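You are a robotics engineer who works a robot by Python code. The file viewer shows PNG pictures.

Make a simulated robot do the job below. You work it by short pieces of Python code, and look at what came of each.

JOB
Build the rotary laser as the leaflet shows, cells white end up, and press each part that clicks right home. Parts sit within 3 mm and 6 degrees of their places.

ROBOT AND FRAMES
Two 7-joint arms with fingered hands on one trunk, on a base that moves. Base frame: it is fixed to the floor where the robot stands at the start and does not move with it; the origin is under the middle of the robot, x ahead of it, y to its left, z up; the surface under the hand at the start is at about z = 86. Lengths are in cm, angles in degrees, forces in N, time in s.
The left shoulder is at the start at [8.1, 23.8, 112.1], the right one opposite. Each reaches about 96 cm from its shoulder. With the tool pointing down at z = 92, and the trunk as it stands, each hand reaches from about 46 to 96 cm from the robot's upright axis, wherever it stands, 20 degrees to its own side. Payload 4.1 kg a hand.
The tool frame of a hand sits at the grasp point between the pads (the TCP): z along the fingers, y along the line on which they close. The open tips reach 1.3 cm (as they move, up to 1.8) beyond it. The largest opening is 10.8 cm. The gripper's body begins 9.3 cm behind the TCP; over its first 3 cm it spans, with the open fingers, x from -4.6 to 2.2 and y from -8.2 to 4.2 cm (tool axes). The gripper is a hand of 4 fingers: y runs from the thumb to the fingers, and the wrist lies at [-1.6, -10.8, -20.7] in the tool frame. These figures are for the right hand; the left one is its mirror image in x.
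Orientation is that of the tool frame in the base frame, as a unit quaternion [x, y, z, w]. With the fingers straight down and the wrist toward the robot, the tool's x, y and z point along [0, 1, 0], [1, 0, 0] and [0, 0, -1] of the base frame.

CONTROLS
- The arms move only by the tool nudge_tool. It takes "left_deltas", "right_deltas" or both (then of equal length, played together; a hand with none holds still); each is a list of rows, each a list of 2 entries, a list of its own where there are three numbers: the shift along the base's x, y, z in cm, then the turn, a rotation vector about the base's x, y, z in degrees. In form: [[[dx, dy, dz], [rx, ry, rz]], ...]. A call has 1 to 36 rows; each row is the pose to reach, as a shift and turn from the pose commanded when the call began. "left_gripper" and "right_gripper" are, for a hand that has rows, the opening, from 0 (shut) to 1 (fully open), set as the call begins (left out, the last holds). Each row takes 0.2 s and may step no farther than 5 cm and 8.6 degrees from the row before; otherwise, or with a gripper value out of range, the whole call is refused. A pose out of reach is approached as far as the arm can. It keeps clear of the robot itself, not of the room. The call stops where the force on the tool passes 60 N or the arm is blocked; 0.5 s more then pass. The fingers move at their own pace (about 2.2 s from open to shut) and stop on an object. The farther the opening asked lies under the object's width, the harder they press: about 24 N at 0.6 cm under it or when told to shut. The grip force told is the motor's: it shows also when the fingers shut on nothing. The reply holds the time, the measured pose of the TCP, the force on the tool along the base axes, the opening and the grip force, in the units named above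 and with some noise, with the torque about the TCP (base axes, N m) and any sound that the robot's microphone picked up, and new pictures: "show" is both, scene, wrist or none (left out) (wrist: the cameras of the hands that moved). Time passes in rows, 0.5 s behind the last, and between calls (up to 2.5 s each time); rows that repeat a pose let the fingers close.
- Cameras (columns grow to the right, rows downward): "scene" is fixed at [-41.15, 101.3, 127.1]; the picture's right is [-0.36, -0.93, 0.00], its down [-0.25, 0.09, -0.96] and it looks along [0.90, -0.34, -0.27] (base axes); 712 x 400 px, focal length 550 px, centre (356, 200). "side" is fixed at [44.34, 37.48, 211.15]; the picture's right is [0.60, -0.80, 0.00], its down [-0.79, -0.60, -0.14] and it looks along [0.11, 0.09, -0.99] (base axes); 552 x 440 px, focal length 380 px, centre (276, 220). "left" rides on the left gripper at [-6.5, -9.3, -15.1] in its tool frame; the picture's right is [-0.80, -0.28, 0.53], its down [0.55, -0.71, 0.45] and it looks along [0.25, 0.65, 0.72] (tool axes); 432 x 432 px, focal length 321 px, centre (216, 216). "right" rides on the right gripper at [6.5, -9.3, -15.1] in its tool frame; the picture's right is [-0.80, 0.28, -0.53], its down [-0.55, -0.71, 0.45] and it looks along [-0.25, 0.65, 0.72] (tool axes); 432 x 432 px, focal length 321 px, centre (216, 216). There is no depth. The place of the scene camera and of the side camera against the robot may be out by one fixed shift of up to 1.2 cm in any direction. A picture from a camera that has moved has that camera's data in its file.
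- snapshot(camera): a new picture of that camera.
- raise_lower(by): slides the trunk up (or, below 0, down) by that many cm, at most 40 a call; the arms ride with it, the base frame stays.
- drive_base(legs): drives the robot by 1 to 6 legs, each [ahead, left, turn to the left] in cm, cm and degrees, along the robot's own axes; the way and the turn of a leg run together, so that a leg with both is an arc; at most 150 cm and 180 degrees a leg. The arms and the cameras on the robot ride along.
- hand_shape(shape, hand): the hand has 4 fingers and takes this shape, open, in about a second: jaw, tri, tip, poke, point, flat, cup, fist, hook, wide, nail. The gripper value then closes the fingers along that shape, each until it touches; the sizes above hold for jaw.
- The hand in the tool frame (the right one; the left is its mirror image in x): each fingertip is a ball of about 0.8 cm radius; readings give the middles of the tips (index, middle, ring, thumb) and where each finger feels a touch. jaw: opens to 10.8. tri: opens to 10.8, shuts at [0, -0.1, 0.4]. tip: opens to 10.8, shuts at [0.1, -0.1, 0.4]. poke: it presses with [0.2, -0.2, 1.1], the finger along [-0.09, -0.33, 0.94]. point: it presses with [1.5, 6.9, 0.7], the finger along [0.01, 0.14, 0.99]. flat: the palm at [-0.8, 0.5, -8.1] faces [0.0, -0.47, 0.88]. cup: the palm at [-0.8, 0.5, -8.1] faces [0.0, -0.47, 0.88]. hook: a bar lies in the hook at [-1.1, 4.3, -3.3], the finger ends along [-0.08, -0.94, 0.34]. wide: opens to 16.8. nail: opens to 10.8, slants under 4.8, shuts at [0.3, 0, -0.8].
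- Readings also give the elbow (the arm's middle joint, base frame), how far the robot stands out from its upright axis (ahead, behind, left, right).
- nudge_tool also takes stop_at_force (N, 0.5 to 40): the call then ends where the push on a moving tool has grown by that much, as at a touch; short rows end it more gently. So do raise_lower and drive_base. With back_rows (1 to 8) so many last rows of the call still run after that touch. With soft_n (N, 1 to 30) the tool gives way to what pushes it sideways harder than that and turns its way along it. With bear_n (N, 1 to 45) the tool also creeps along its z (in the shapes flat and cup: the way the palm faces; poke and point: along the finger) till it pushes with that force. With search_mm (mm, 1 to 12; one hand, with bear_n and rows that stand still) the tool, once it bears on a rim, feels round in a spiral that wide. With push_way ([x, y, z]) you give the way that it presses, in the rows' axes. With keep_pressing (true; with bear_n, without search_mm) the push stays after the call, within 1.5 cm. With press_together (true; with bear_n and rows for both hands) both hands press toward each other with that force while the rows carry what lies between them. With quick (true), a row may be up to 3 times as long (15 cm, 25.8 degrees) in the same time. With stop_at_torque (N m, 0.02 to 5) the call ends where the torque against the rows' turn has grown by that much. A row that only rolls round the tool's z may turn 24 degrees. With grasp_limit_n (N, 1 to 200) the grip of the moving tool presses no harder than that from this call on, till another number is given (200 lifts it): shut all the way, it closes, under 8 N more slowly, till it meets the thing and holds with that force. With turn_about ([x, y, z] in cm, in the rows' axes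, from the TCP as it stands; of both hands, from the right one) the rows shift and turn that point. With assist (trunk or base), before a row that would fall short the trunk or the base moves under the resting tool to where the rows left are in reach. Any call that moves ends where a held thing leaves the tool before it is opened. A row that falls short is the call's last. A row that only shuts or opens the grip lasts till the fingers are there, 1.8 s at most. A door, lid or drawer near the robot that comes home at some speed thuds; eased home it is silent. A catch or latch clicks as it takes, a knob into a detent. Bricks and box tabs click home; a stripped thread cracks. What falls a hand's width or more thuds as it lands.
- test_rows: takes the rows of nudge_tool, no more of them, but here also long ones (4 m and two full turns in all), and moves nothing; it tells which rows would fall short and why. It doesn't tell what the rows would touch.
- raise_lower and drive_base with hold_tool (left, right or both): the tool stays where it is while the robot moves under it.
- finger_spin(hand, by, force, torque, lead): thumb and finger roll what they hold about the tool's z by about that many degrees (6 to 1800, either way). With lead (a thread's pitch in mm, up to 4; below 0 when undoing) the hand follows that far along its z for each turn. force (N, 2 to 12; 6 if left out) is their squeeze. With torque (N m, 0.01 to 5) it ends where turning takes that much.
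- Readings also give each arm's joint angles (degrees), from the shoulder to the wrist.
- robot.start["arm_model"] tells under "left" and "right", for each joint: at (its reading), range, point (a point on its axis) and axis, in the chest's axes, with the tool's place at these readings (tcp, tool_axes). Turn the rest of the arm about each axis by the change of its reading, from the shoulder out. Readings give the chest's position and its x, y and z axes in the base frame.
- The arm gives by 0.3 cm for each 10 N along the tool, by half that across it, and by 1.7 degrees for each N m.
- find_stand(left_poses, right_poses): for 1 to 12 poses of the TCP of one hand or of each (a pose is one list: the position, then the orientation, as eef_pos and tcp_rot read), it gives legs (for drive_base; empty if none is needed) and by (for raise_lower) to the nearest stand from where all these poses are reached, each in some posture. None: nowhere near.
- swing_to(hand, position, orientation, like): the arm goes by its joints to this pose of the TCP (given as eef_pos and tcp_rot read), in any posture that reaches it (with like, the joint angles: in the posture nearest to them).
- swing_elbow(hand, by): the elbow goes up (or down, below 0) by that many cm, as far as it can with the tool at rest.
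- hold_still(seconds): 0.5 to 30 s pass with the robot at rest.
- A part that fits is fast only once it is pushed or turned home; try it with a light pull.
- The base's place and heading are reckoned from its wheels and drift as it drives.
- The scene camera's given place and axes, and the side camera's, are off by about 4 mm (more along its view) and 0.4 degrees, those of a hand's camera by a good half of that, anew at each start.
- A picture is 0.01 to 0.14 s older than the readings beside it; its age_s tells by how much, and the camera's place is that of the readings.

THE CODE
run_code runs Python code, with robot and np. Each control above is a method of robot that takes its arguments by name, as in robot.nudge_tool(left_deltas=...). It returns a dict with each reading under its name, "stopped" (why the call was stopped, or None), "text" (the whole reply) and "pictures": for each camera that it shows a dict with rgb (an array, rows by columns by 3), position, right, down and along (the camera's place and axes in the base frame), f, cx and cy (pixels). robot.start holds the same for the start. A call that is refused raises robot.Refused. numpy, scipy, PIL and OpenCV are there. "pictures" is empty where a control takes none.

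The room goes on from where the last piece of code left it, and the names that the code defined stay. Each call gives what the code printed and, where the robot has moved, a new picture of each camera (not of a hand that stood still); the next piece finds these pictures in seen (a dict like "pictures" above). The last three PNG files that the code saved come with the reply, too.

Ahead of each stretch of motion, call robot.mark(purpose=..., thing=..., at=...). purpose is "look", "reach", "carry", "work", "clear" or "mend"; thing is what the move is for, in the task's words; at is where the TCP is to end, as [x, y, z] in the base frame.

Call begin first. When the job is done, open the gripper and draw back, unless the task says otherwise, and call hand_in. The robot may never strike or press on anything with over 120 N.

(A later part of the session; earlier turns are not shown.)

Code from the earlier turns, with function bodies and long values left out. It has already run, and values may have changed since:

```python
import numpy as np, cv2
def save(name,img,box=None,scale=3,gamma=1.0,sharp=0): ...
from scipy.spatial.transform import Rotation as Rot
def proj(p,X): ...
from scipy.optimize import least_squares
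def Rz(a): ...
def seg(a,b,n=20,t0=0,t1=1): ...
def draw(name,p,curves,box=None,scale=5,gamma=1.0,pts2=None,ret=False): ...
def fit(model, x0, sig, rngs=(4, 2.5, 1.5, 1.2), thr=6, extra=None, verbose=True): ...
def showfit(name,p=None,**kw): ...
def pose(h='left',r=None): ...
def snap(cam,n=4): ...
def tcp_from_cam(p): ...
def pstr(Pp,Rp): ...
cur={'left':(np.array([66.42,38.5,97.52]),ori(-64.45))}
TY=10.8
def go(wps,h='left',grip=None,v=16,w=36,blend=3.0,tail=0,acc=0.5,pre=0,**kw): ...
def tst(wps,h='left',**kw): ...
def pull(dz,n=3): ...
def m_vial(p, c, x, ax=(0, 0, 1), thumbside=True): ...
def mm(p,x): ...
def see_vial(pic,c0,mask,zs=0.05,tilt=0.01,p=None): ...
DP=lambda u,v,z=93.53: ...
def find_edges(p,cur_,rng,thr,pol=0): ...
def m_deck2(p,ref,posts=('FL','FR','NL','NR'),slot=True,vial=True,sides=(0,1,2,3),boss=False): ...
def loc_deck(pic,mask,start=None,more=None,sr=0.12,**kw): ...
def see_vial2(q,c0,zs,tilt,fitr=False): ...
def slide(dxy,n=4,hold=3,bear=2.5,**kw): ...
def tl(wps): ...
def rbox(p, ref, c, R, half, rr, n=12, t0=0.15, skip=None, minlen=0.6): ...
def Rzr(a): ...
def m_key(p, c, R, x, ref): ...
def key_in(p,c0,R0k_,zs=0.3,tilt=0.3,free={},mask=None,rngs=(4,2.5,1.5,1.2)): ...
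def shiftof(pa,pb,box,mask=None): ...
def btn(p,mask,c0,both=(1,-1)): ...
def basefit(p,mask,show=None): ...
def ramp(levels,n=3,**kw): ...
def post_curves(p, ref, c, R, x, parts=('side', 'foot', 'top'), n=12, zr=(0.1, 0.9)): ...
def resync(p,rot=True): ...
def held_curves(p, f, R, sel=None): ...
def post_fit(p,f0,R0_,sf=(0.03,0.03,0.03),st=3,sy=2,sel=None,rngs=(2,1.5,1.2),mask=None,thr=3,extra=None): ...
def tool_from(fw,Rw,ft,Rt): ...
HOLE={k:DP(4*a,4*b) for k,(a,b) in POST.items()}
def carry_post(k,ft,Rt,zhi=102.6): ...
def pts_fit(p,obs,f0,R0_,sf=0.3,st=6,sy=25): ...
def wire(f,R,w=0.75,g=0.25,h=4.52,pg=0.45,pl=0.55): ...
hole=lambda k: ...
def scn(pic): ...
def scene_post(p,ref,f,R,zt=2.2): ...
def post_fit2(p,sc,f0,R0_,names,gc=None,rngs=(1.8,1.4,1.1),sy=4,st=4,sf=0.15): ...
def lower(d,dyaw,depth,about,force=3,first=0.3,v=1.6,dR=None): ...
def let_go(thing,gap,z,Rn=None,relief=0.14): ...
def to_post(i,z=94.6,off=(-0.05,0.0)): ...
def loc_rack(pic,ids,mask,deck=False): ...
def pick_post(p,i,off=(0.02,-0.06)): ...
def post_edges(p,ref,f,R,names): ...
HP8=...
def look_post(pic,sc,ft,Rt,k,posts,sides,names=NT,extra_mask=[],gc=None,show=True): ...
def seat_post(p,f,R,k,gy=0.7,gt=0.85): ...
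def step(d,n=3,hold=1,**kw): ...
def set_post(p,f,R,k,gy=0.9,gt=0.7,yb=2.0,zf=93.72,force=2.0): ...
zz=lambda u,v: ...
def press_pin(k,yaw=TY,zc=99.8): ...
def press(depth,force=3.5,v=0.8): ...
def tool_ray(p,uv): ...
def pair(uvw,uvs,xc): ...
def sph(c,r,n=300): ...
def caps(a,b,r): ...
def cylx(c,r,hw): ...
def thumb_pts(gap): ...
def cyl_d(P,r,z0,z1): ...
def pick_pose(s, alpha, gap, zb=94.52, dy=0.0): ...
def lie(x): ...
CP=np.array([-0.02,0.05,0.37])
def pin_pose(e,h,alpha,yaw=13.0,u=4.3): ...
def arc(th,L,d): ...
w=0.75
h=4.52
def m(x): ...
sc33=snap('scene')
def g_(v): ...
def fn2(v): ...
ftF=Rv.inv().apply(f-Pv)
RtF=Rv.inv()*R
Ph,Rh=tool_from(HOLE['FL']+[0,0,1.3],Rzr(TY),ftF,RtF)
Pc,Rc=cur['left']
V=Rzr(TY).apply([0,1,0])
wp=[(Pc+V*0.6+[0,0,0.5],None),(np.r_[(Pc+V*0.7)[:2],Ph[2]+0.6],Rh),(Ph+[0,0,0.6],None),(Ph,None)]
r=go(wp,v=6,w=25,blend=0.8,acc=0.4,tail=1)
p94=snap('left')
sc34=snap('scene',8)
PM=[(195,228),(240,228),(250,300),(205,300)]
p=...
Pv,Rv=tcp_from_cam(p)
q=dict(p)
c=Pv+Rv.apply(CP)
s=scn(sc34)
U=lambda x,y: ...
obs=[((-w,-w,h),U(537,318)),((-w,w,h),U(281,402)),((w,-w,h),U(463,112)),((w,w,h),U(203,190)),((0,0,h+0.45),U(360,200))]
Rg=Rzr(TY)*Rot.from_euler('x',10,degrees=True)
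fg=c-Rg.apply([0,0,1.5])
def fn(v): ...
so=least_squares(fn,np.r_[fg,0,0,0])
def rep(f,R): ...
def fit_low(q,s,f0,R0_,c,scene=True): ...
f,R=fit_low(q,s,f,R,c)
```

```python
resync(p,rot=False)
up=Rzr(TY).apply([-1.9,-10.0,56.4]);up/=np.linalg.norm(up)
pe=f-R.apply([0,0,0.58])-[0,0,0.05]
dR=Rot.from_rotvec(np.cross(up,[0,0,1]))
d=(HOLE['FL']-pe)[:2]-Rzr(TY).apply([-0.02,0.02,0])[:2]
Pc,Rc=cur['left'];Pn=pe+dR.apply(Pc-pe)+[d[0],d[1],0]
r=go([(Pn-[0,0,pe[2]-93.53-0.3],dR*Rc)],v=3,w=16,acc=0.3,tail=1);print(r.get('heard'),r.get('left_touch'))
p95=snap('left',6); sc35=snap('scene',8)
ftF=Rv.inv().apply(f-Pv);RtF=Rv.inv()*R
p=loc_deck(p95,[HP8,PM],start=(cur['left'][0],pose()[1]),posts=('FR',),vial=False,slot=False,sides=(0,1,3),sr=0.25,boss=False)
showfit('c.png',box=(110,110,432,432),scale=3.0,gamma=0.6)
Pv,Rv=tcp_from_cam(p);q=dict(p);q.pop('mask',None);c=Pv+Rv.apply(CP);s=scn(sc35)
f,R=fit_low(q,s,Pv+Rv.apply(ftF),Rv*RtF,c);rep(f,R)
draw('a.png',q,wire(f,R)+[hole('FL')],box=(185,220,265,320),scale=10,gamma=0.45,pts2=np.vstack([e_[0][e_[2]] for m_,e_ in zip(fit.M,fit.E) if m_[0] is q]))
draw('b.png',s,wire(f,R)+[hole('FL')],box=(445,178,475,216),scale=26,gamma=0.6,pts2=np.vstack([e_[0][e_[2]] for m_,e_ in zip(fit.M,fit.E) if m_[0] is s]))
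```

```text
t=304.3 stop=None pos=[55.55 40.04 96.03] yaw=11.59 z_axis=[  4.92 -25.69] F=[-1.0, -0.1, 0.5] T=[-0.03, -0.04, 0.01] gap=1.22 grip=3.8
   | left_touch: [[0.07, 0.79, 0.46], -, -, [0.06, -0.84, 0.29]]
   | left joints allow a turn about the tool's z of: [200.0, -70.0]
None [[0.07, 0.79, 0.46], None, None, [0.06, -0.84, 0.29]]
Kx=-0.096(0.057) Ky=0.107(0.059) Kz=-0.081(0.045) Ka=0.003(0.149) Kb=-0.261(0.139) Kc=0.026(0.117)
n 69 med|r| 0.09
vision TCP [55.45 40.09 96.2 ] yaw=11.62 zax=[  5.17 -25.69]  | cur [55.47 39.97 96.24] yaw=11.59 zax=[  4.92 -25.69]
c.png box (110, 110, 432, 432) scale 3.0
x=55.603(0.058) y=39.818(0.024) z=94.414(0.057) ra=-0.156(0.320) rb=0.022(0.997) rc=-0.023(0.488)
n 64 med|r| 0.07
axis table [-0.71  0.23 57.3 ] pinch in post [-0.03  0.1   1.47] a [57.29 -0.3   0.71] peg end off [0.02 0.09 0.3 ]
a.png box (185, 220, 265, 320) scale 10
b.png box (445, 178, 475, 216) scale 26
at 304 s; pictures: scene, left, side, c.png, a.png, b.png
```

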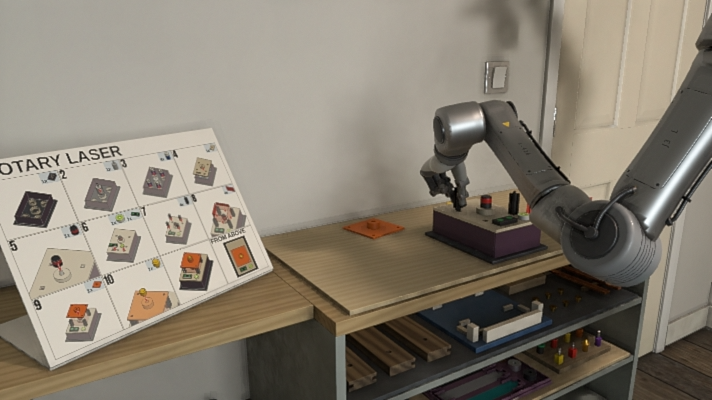

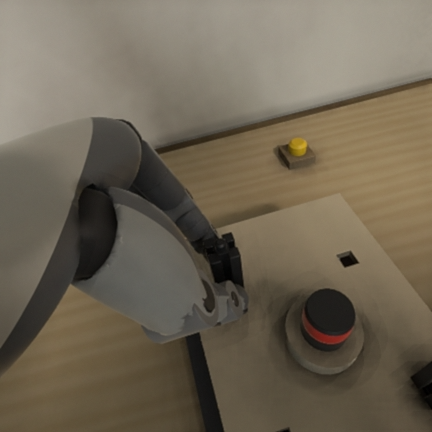

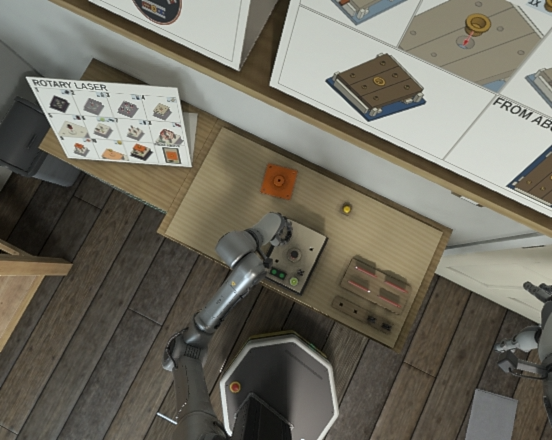

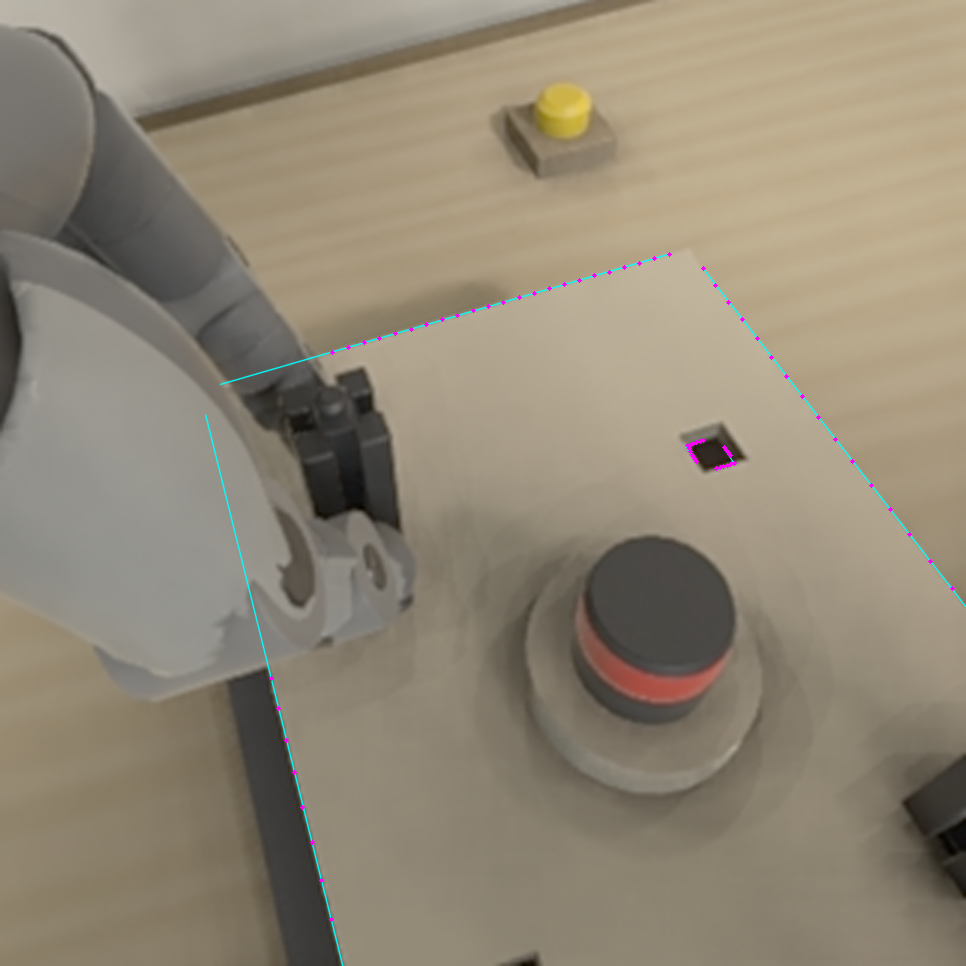

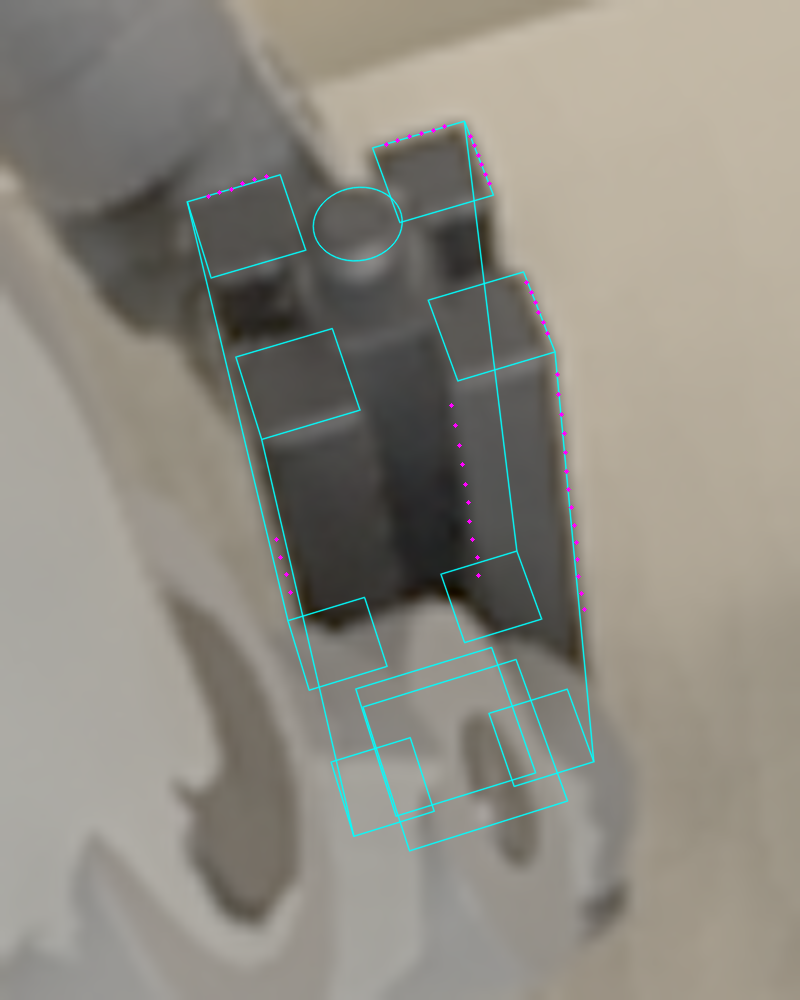

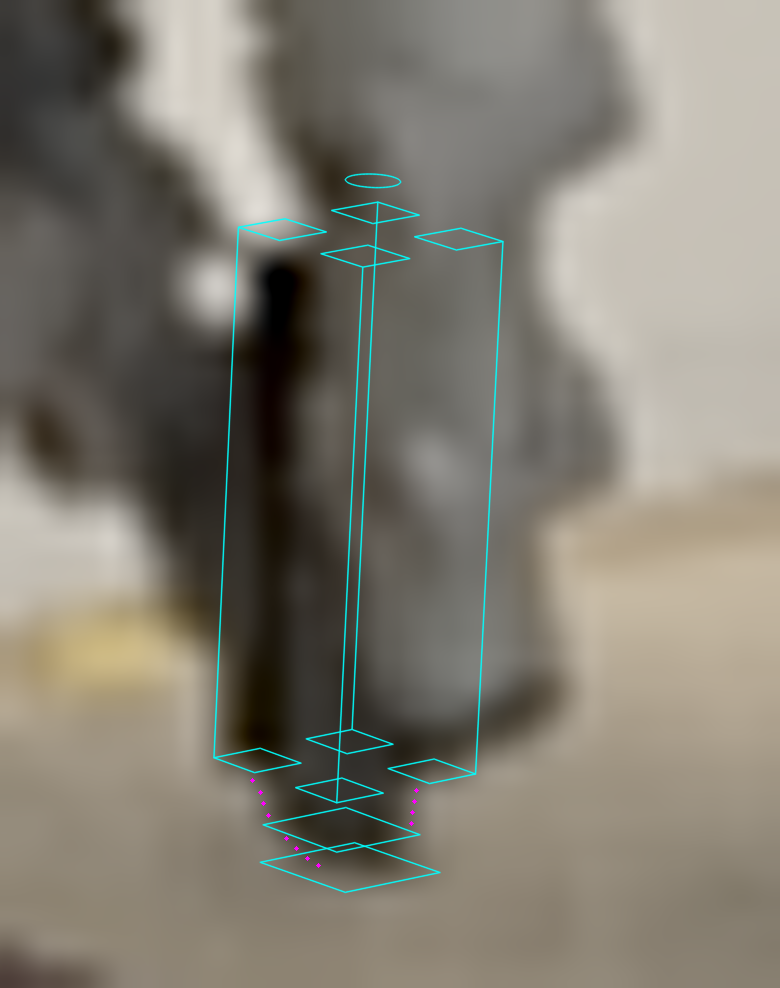

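```python
resync(p,rot=False)
pe=f-R.apply([0,0,0.58])
d=Rzr(TY).apply([-0.02,-0.11,0])
r=lower(d[:2],0,f[2]-0.05-93.72,pe,force=2.0,first=0.04,v=1.0)
print(r.get('left_touch'))
p96=snap('left',6); sc36=snap('scene',8)
p=loc_deck(p96,[HP8,PM],start=(cur['left'][0],pose()[1]),posts=('FR',),vial=False,slot=False,sides=(0,1,3),sr=0.25,boss=False)
Pv,Rv=tcp_from_cam(p);q=dict(p);q.pop('mask',None);c=Pv+Rv.apply(CP);s=scn(sc36)
f,R=fit_low(q,s,Pv+Rv.apply(ftF),Rv*RtF,c,scene=False);rep(f,R)
draw('a.png',q,wire(f,R)+[hole('FL')],box=(185,220,265,320),scale=10,gamma=0.45,pts2=np.vstack([e_[0][e_[2]] for m_,e_ in zip(fit.M,fit.E) if m_[0] is q]))
draw('b.png',s,wire(f,R)+[hole('FL')],box=(445,178,475,216),scale=26,gamma=0.6)
```

```text
t=305.8 stop=stopped in row 5 (left hand): the force on the tool changed by as much as was asked; the commanded pose now lies on the row's line, as far along as the tool got pos=[55.55 39.99 95.84] yaw=11.56 z_axis=[  5.07 -25.7 ] F=[-0.4, 0.3, 1.4] T=[0.0, 0.02, 0.01] gap=1.21 grip=3.0
   | left_touch: [[-0.04, 0.8, 0.49], -, -, [-0.06, -0.83, 0.27]]
   | left joints allow a turn about the tool's z of: [200.0, -70.0]
   | stopped in row 5 (left hand): the force on the tool changed by as much as was asked; the commanded pose now lies on the row's line, as far along as the tool got
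went down 0.19 None
[[-0.04, 0.8, 0.49], None, None, [-0.06, -0.83, 0.27]]
Kx=-0.064(0.056) Ky=-0.031(0.058) Kz=-0.078(0.043) Ka=-0.042(0.146) Kb=-0.214(0.135) Kc=0.078(0.114)
n 69 med|r| 0.07
vision TCP [55.44 39.94 95.97] yaw=11.64 zax=[  5.29 -25.73]  | cur [55.45 39.97 96.01] yaw=11.56 zax=[  5.07 -25.7 ]
x=55.540(0.085) y=39.633(0.028) z=94.400(0.078) ra=-2.537(0.382) rb=-1.027(1.626) rc=-0.158(0.492)
n 56 med|r| 0.08
axis table [-1.41  2.84 57.21] pinch in post [0.04 0.08 1.26] a [57.28 -0.36  1.43] peg end off [-0.07 -0.1   0.29]
a.png box (185, 220, 265, 320) scale 10
b.png box (445, 178, 475, 216) scale 26
at 306 s; pictures: scene, side, a.png, b.png
```

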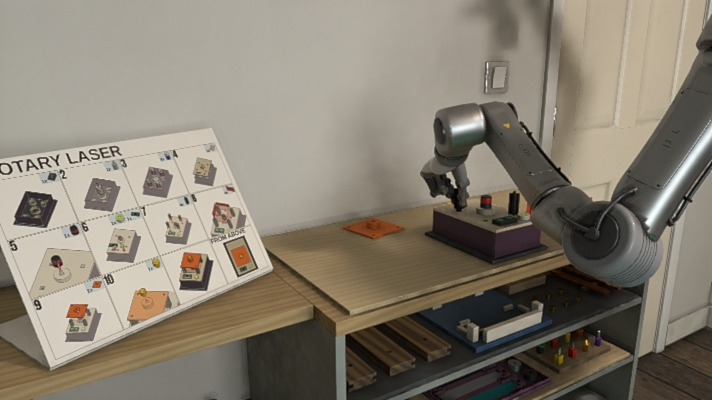

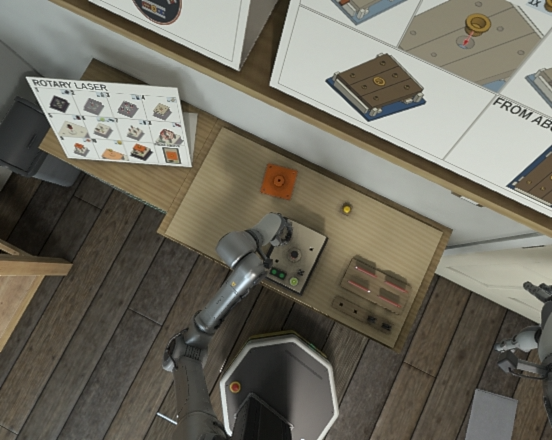

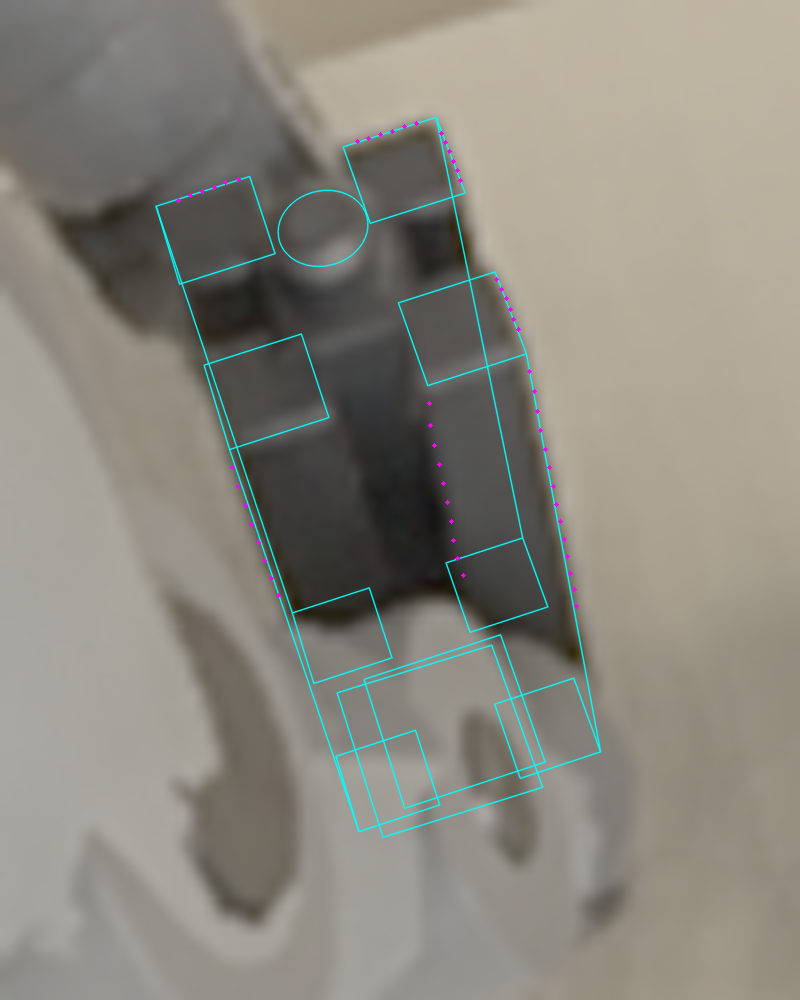

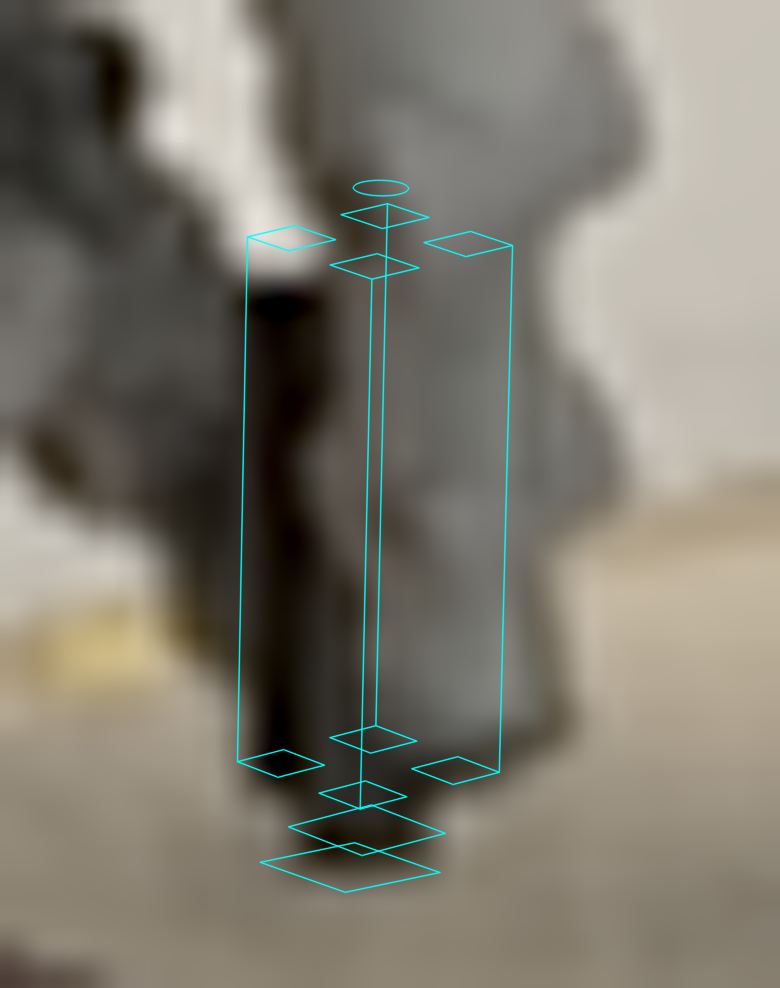

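```python
resync(p,rot=False)
r=step(Rzr(TY).apply([0.02,0.15,0]),n=3,hold=3)
def look_low(scene=False,tag=''):
    global p,Pv,Rv,q,c,s,f,R,pcur,scur
    pcur=snap('left',6); scur=snap('scene',8)
    p=loc_deck(pcur,[HP8,PM],start=(cur['left'][0],pose()[1]),posts=('FR',),vial=False,slot=False,sides=(0,1,3),sr=0.25,boss=False)
    Pv,Rv=tcp_from_cam(p);q=dict(p);q.pop('mask',None);c=Pv+Rv.apply(CP);s=scn(scur)
    ft_,Rt_=look_low.g
    f,R=fit_low(q,s,Pv+Rv.apply(ft_),Rv*Rt_,c,scene=scene);rep(f,R)
    look_low.g=(Rv.inv().apply(f-Pv),Rv.inv()*R)
    draw('a.png',q,wire(f,R)+[hole('FL')],box=(185,220,265,320),scale=10,gamma=0.45,pts2=np.vstack([e_[0][e_[2]] for m_,e_ in zip(fit.M,fit.E) if m_[0] is q]))
    draw('b.png',s,wire(f,R)+[hole('FL')],box=(445,178,475,216),scale=26,gamma=0.6)
look_low.g=(Rv.inv().apply(f-Pv),Rv.inv()*R)
look_low();p97,sc37=pcur,scur
```

```text
t=307.1 stop=None pos=[55.54 40.03 95.82] yaw=11.56 z_axis=[  5.07 -25.7 ] F=[-0.8, 0.6, 1.0] T=[-0.03, 0.01, 0.03] gap=1.21 grip=3.5
   | left_mean force: [0.23, -0.23, 0.58]
   | left_touch: [[-0.06, 0.78, 0.37], -, -, [-0.02, -0.71, 0.3]]
   | left joints allow a turn about the tool's z of: [200.0, -70.0]
   heard None
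Kx=-0.096(0.056) Ky=-0.047(0.057) Kz=-0.032(0.044) Ka=-0.072(0.145) Kb=-0.190(0.137) Kc=0.071(0.113)
n 69 med|r| 0.08
vision TCP [55.39 40.04 95.97] yaw=11.63 zax=[  5.27 -25.76]  | cur [55.43 40.09 95.97] yaw=11.56 zax=[  5.07 -25.7 ]
x=55.520(0.084) y=39.669(0.028) z=94.454(0.067) ra=-2.167(0.383) rb=-1.525(1.512) rc=0.412(0.507)
n 56 med|r| 0.09
axis table [-2.5   5.25 57.  ] pinch in post [0.05 0.09 1.21] a [57.25  0.12  2.5 ] peg end off [-0.07 -0.09  0.35]
a.png box (185, 220, 265, 320) scale 10
b.png box (445, 178, 475, 216) scale 26
at 307 s; pictures: scene, side, a.png, b.png
```

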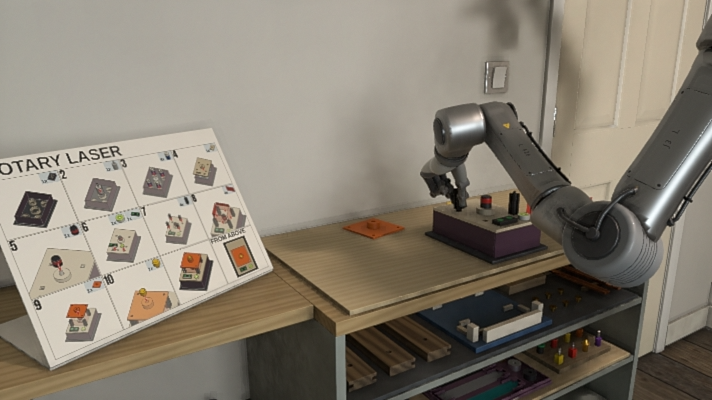

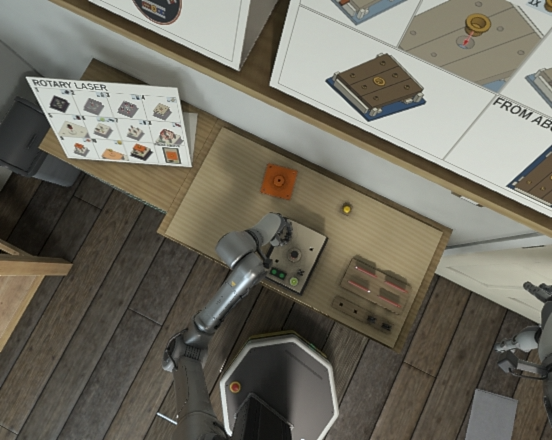

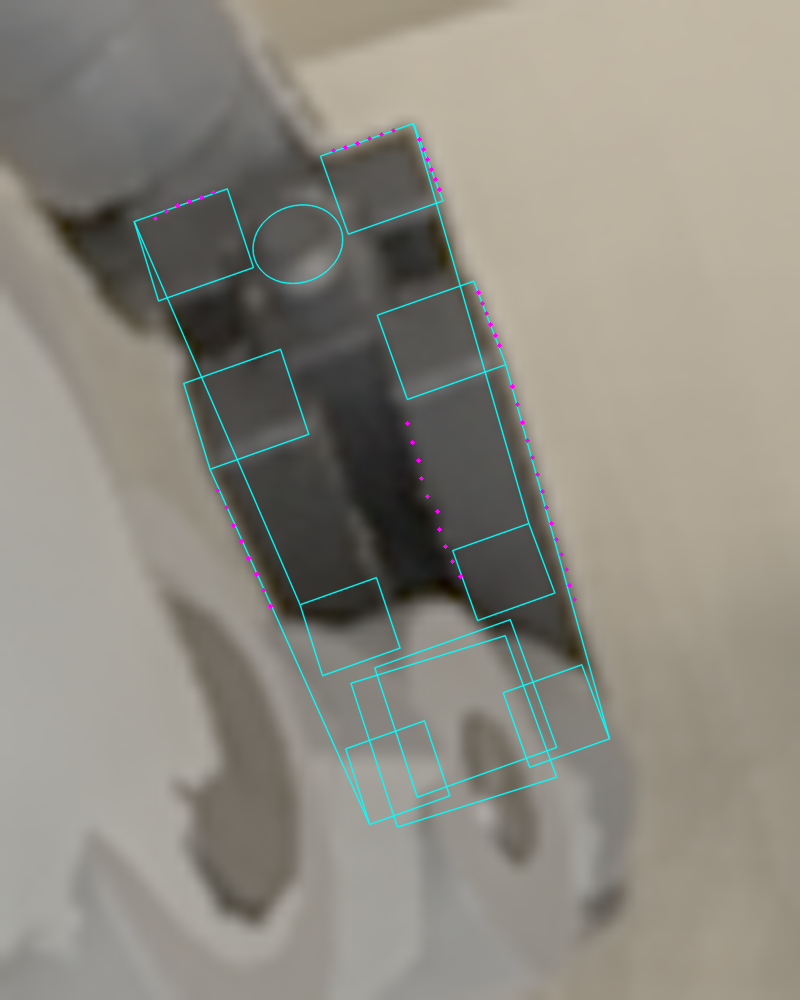

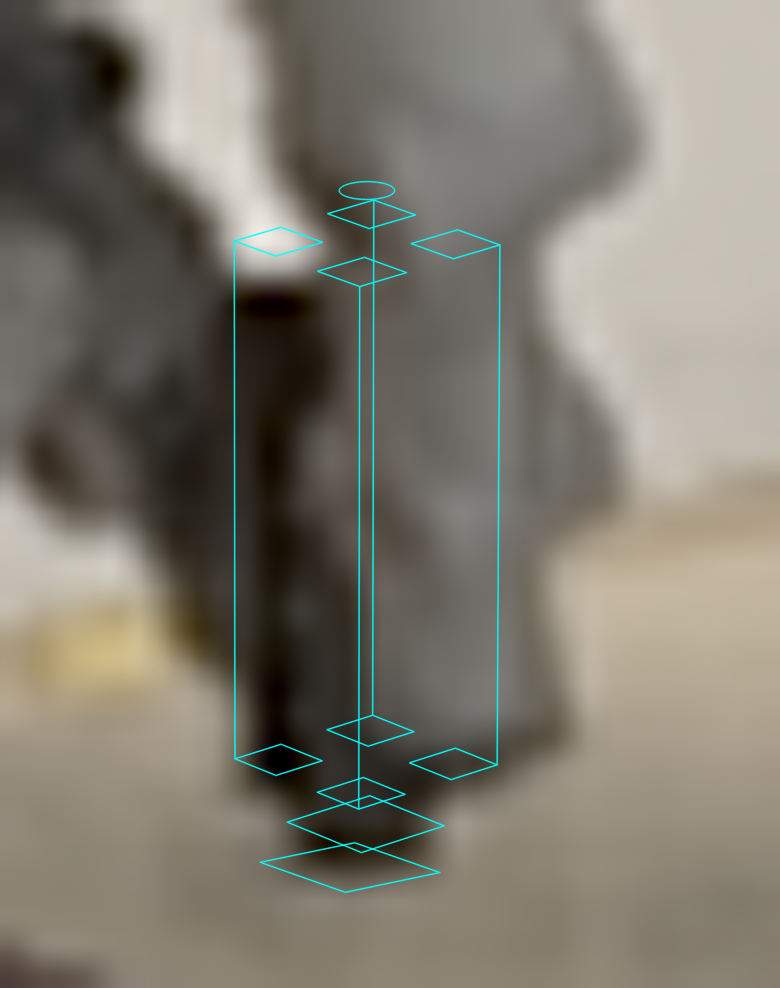

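```python
def fit_low2(q,s,f0,R0_,c,zpe=None,a0=-0.1,sa=0.12,peg=True):
    RR=lambda x:Rot.from_rotvec(np.radians([x['ra'],x['rb'],x['rc']]))*R0_;FF=lambda x:np.array([x['x'],x['y'],x['z']])
    def m(x):
        f_,R_=FF(x),RR(x);F=lambda a,b,z:f_+R_.apply([a,b,z]);g=0.215;w=x['w']
        o=[(q,s_) for s_ in [seg(F(-w,-w,1.9),F(-w,-w,4.3),14),seg(F(-w,w,2.9),F(-w,w,4.3),10),seg(F(-w,-g,2.6),F(-w,-g,4.3),10),
           seg(F(w,w,h),F(w,g,h),6,0.2,0.8),seg(F(w,-w,h),F(w,-g,h),6,0.2,0.8),seg(F(-w,-w,h),F(-g,-w,h),6,0.2,0.8),seg(F(w,-w,h),F(g,-w,h),6,0.2,0.8)]]
        pg=x['pg']
        if peg: o+=[(s,seg(F(pg,pg,-0.58),F(pg,pg,0),4,0.3,0.7)),(s,seg(F(-pg,-pg,-0.58),F(-pg,-pg,0),4,0.3,0.7))]
        o+=[(s,seg(F(w,w,0.1),F(w,w,0.7),4))]
        return o
    def ex(x):
        pc=RR(x).inv().apply(c-FF(x));o=[(pc[0]-a0)/sa,(pc[1]-0.08)/0.06]
        if zpe is not None: o.append(((FF(x)-RR(x).apply([0,0,0.58]))[2]-zpe)/0.03)
        return np.array(o)
    x=fit(m,dict(x=f0[0],y=f0[1],z=f0[2],ra=0,rb=0,rc=0,w=0.75,pg=0.45),dict(x=0.3,y=0.3,z=0.3,ra=5,rb=5,rc=5,w=0.03,pg=0.05),rngs=(1.6,1.3,1.1),thr=3,extra=ex)
    return FF(x),RR(x)
dv=(f-q['position']);dv/=-dv[2]
for zpe in(93.53,93.43):
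    f2,R2=fit_low2(q,s,f+dv*0.3,R,c,zpe=zpe);rep(f2,R2)
f2,R2=fit_low2(q,s,f+dv*0.3,R,c,zpe=93.53)
draw('a.png',q,wire(f2,R2)+[hole('FL')],box=(185,220,265,320),scale=10,gamma=0.45,pts2=np.vstack([e_[0][e_[2]] for m_,e_ in zip(fit.M,fit.E) if m_[0] is q]))
draw('b.png',s,wire(f2,R2)+[hole('FL')]+wire(HOLE['NR'],Rzr(TY))+[hole('NL')],box=(445,178,525,228),scale=15,gamma=0.6,pts2=np.vstack([e_[0][e_[2]] for m_,e_ in zip(fit.M,fit.E) if m_[0] is s]))
```

```text
x=55.623(0.048) y=39.643(0.018) z=94.111(0.030) ra=-0.595(0.244) rb=1.915(0.760) rc=-0.305(0.460) w=0.773(0.004) pg=0.440(0.020)
n 70 med|r| 0.04
axis table [-0.49  5.49 57.03] pinch in post [-0.09  0.1   1.56] a [57.3  -0.17  0.51] peg end off [ 0.01 -0.14  0.  ]
x=55.620(0.049) y=39.635(0.018) z=94.014(0.030) ra=-0.767(0.248) rb=2.960(0.780) rc=-0.419(0.462) w=0.778(0.004) pg=0.433(0.020)
n 70 med|r| 0.04
axis table [ 0.58  5.46 57.04] pinch in post [-0.12  0.1   1.65] a [57.3  -0.29 -0.55] peg end off [-0.01 -0.14 -0.09]
x=55.623(0.048) y=39.643(0.018) z=94.111(0.030) ra=-0.595(0.244) rb=1.915(0.760) rc=-0.305(0.460) w=0.773(0.004) pg=0.440(0.020)
n 70 med|r| 0.04
a.png box (185, 220, 265, 320) scale 10
b.png box (445, 178, 525, 228) scale 15
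at 307 s; pictures: a.png, b.png
```

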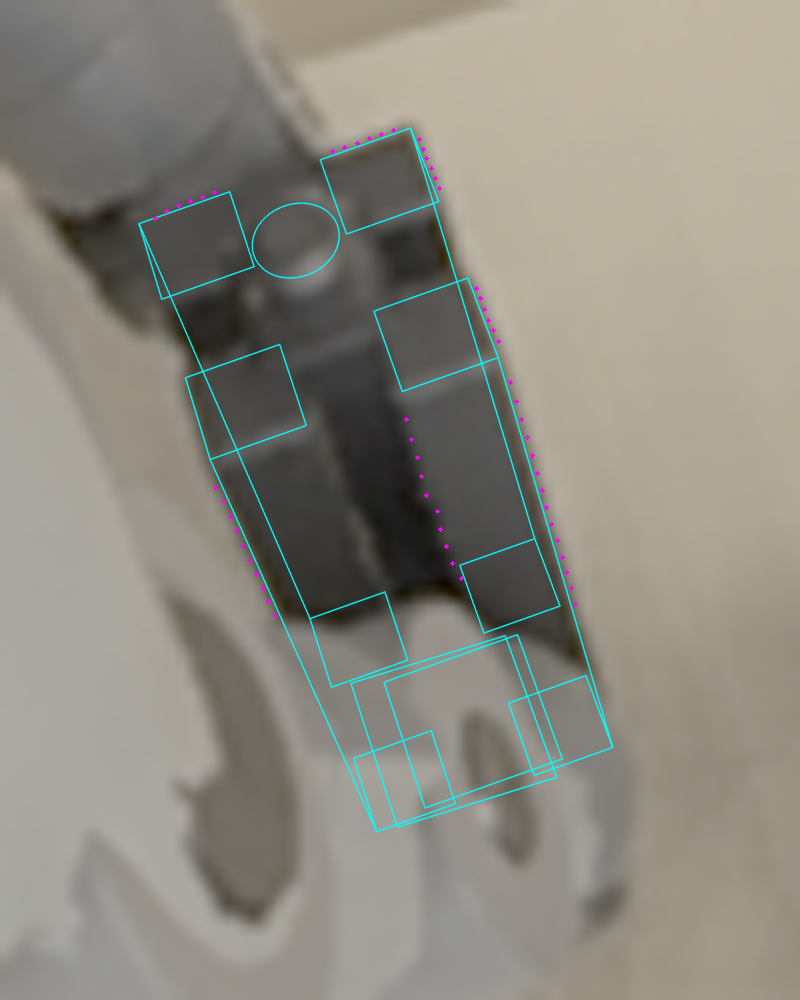

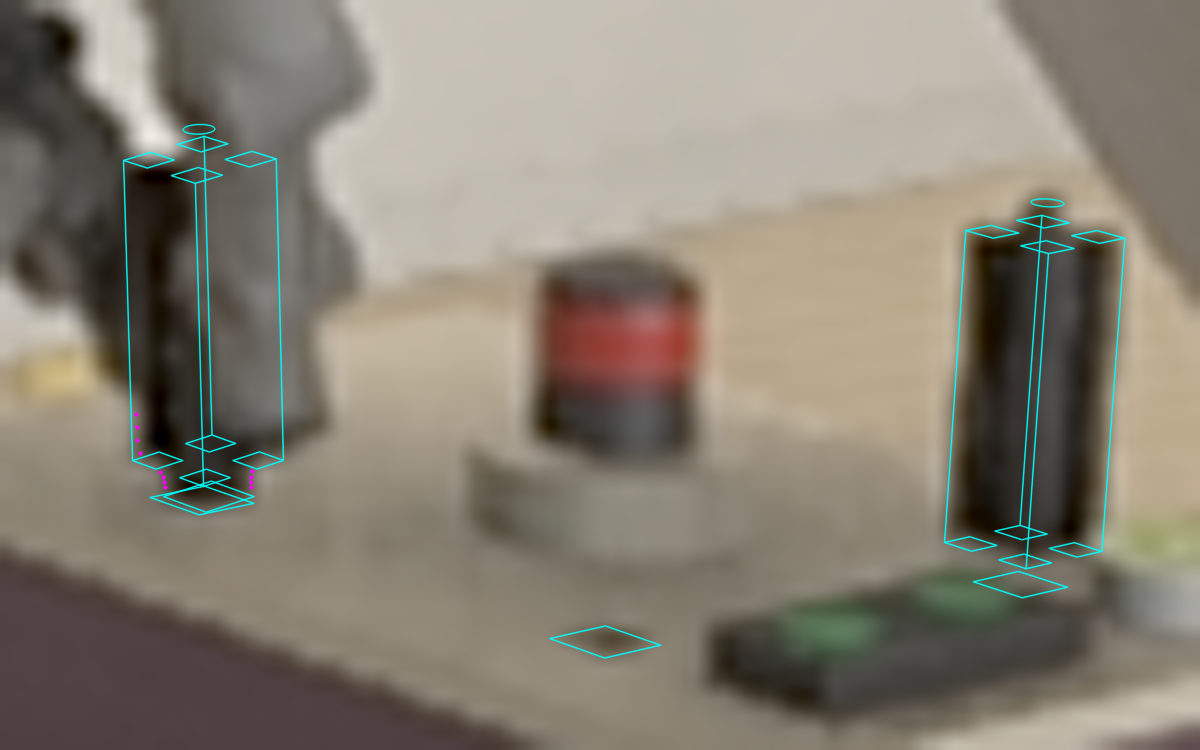

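```python
resync(p,rot=False)
look_low.g=(Rv.inv().apply(f2-Pv),Rv.inv()*R2)
r=step([0,0,0.17],n=1,hold=0)
def look_low2(zpe=None,s0=1.56):
    global p,Pv,Rv,q,c,s,f,R,pcur,scur
    pcur=snap('left',6); scur=snap('scene',8)
    p=loc_deck(pcur,[HP8,PM],start=(cur['left'][0],pose()[1]),posts=('FR',),vial=False,slot=False,sides=(0,1,3),sr=0.25,boss=False)
    Pv,Rv=tcp_from_cam(p);q=dict(p);q.pop('mask',None);c=Pv+Rv.apply(CP);s=scn(scur)
    ft_,Rt_=look_low.g
    if zpe is None: zpe=c[2]-s0-0.58
    f,R=Pv+Rv.apply(ft_),Rv*Rt_
    best=None
    for a in(0,2,4):
        dR=Rot.from_rotvec(np.radians(a)*Rzr(TY).apply([1,0,0]))
        f_,R_=fit_low2(q,s,c+dR.apply(f-c),dR*R,c,zpe=zpe,peg=zpe>93.45);sc_=sum((np.abs(r_)<0.3).sum() for r_ in fit.rr)
        if best is None or sc_>best[0]: best=(sc_,f_,R_)
    f,R=fit_low2(q,s,best[1],best[2],c,zpe=zpe,peg=zpe>93.45);rep(f,R)
    look_low.g=(Rv.inv().apply(f-Pv),Rv.inv()*R)
    draw('a.png',q,wire(f,R)+[hole('FL')],box=(185,220,265,320),scale=10,gamma=0.45,pts2=np.vstack([e_[0][e_[2]] for m_,e_ in zip(fit.M,fit.E) if m_[0] is q]))
    draw('b.png',s,wire(f,R)+[hole('FL')],box=(445,178,475,216),scale=26,gamma=0.6)
look_low2();p98,sc38=pcur,scur
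```

```text
t=307.8 stop=None pos=[55.6  40.11 96.  ] yaw=11.56 z_axis=[  5.07 -25.7 ] F=[-0.4, 0.3, -0.1] T=[0.0, 0.05, 0.0] gap=1.21 grip=3.6
   | left_touch: [[-0.03, 0.83, 0.47], -, -, [0.04, -0.79, 0.31]]
   | left joints allow a turn about the tool's z of: [200.0, -70.0]
   heard None
Kx=-0.030(0.056) Ky=0.039(0.059) Kz=-0.024(0.044) Ka=-0.012(0.148) Kb=-0.193(0.136) Kc=0.105(0.115)
n 69 med|r| 0.08
vision TCP [55.41 40.09 96.15] yaw=11.67 zax=[  5.29 -25.7 ]  | cur [55.39 40.04 96.14] yaw=11.56 zax=[  5.07 -25.7 ]
x=55.597(0.053) y=39.781(0.020) z=94.271(0.029) ra=3.541(0.264) rb=1.007(0.830) rc=-0.278(0.471) w=0.771(0.004) pg=0.453(0.022)
n 68 med|r| 0.07
x=55.598(0.053) y=39.781(0.020) z=94.271(0.029) ra=1.584(0.265) rb=0.619(0.825) rc=-0.254(0.475) w=0.771(0.004) pg=0.451(0.021)
n 68 med|r| 0.07
x=55.595(0.053) y=39.782(0.020) z=94.271(0.029) ra=-0.374(0.266) rb=0.298(0.828) rc=-0.241(0.478) w=0.771(0.004) pg=0.452(0.022)
n 68 med|r| 0.07
x=55.595(0.053) y=39.782(0.020) z=94.270(0.029) ra=0.017(0.267) rb=0.031(0.824) rc=0.025(0.477) w=0.771(0.004) pg=0.450(0.022)
n 68 med|r| 0.07
axis table [-0.13  1.75 57.27] pinch in post [-0.07  0.1   1.56] a [57.3  -0.42  0.15] peg end off [0.   0.04 0.16]
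a.png box (185, 220, 265, 320) scale 10
b.png box (445, 178, 475, 216) scale 26
at 308 s; pictures: scene, side, a.png, b.png
```

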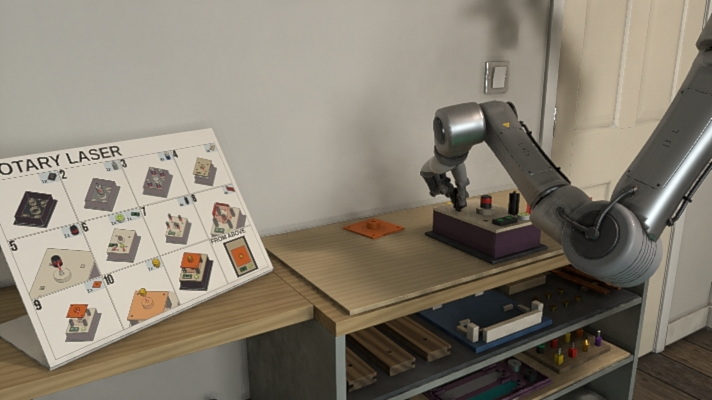

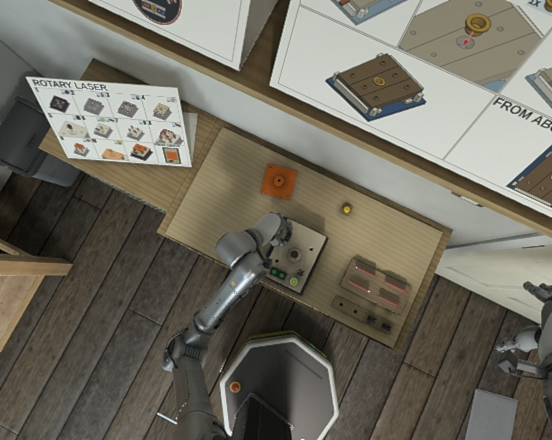

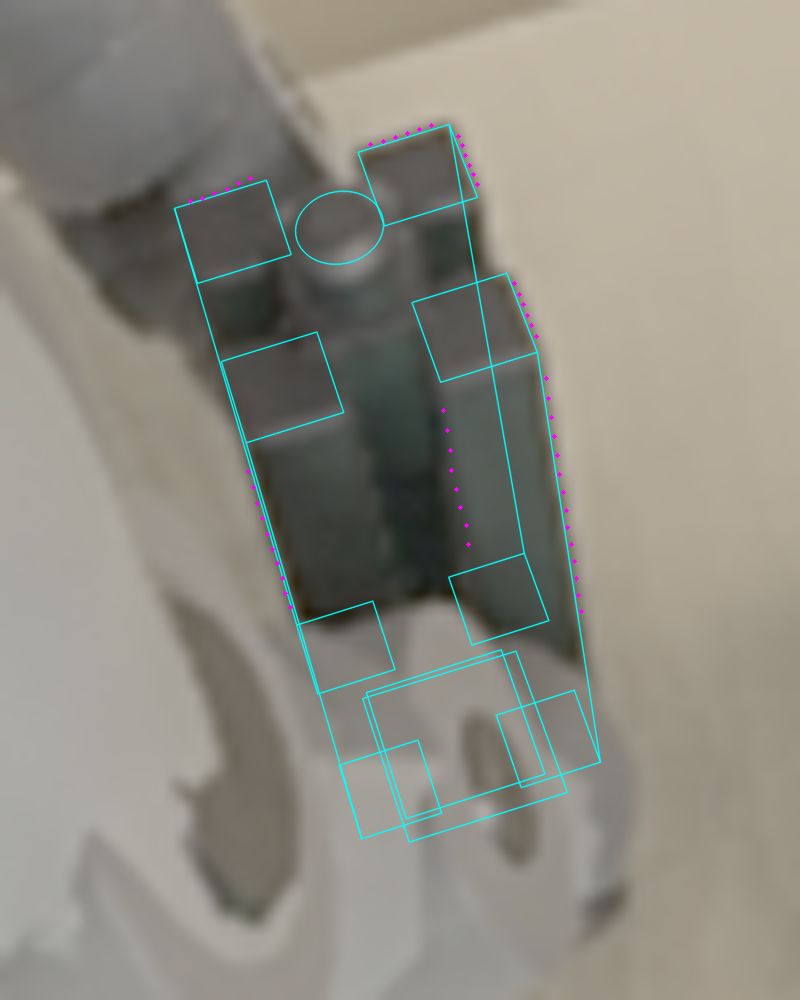

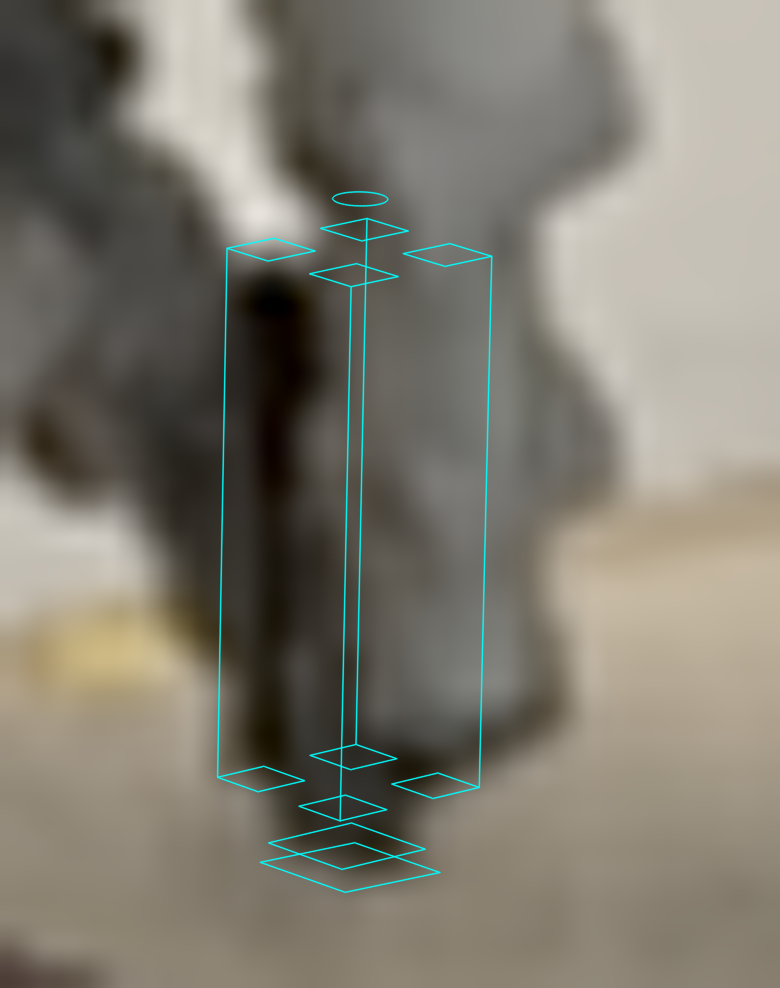

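```python
resync(p,rot=False)
r=press(0.58,force=2.0,v=0.8);print(r.get('left_touch'))
look_low2();p99,sc39=pcur,scur
```

```text
t=309.1 stop=None pos=[55.5  40.04 95.51] yaw=11.63 z_axis=[  5.08 -25.68] F=[0.9, -0.4, 0.1] T=[-0.05, -0.03, 0.0] gap=1.21 grip=3.3
   | left_touch: [[-0.02, 0.82, 0.31], -, -, [0.0, -0.77, 0.29]]
   | left joints allow a turn about the tool's z of: [200.0, -70.0]
went down 0.49 heard None
[[-0.02, 0.82, 0.31], None, None, [0.0, -0.77, 0.29]]
Kx=-0.079(0.054) Ky=0.025(0.056) Kz=0.066(0.045) Ka=-0.057(0.143) Kb=-0.213(0.136) Kc=0.048(0.114)
n 69 med|r| 0.08
vision TCP [55.39 40.11 95.66] yaw=11.68 zax=[  5.29 -25.72]  | cur [55.41 40.09 95.57] yaw=11.63 zax=[  5.08 -25.68]
x=55.533(0.077) y=39.742(0.021) z=93.785(0.030) ra=-1.926(0.287) rb=0.567(1.206) rc=0.022(0.477) w=0.772(0.004) pg=0.450(0.050)
n 62 med|r| 0.06
x=55.531(0.078) y=39.743(0.021) z=93.785(0.030) ra=-3.880(0.288) rb=0.223(1.207) rc=0.056(0.478) w=0.772(0.004) pg=0.450(0.050)
n 62 med|r| 0.06
x=55.510(0.108) y=39.806(0.072) z=93.784(0.030) ra=-3.826(1.937) rb=0.927(1.671) rc=0.895(1.879) w=0.746(0.024) pg=0.450(0.050)
n 19 med|r| 0.13
x=55.526(0.077) y=39.741(0.021) z=93.784(0.030) ra=-0.019(0.288) rb=0.115(1.203) rc=-0.014(0.476) w=0.772(0.004) pg=0.450(0.050)
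n 62 med|r| 0.06
axis table [ 0.9   3.55 57.18] pinch in post [-0.03  0.1   1.57] a [57.29 -0.4  -0.88] peg end off [-0.09 -0.   -0.32]
a.png box (185, 220, 265, 320) scale 10
b.png box (445, 178, 475, 216) scale 26
at 309 s; pictures: scene, left, side, a.png, b.png
```

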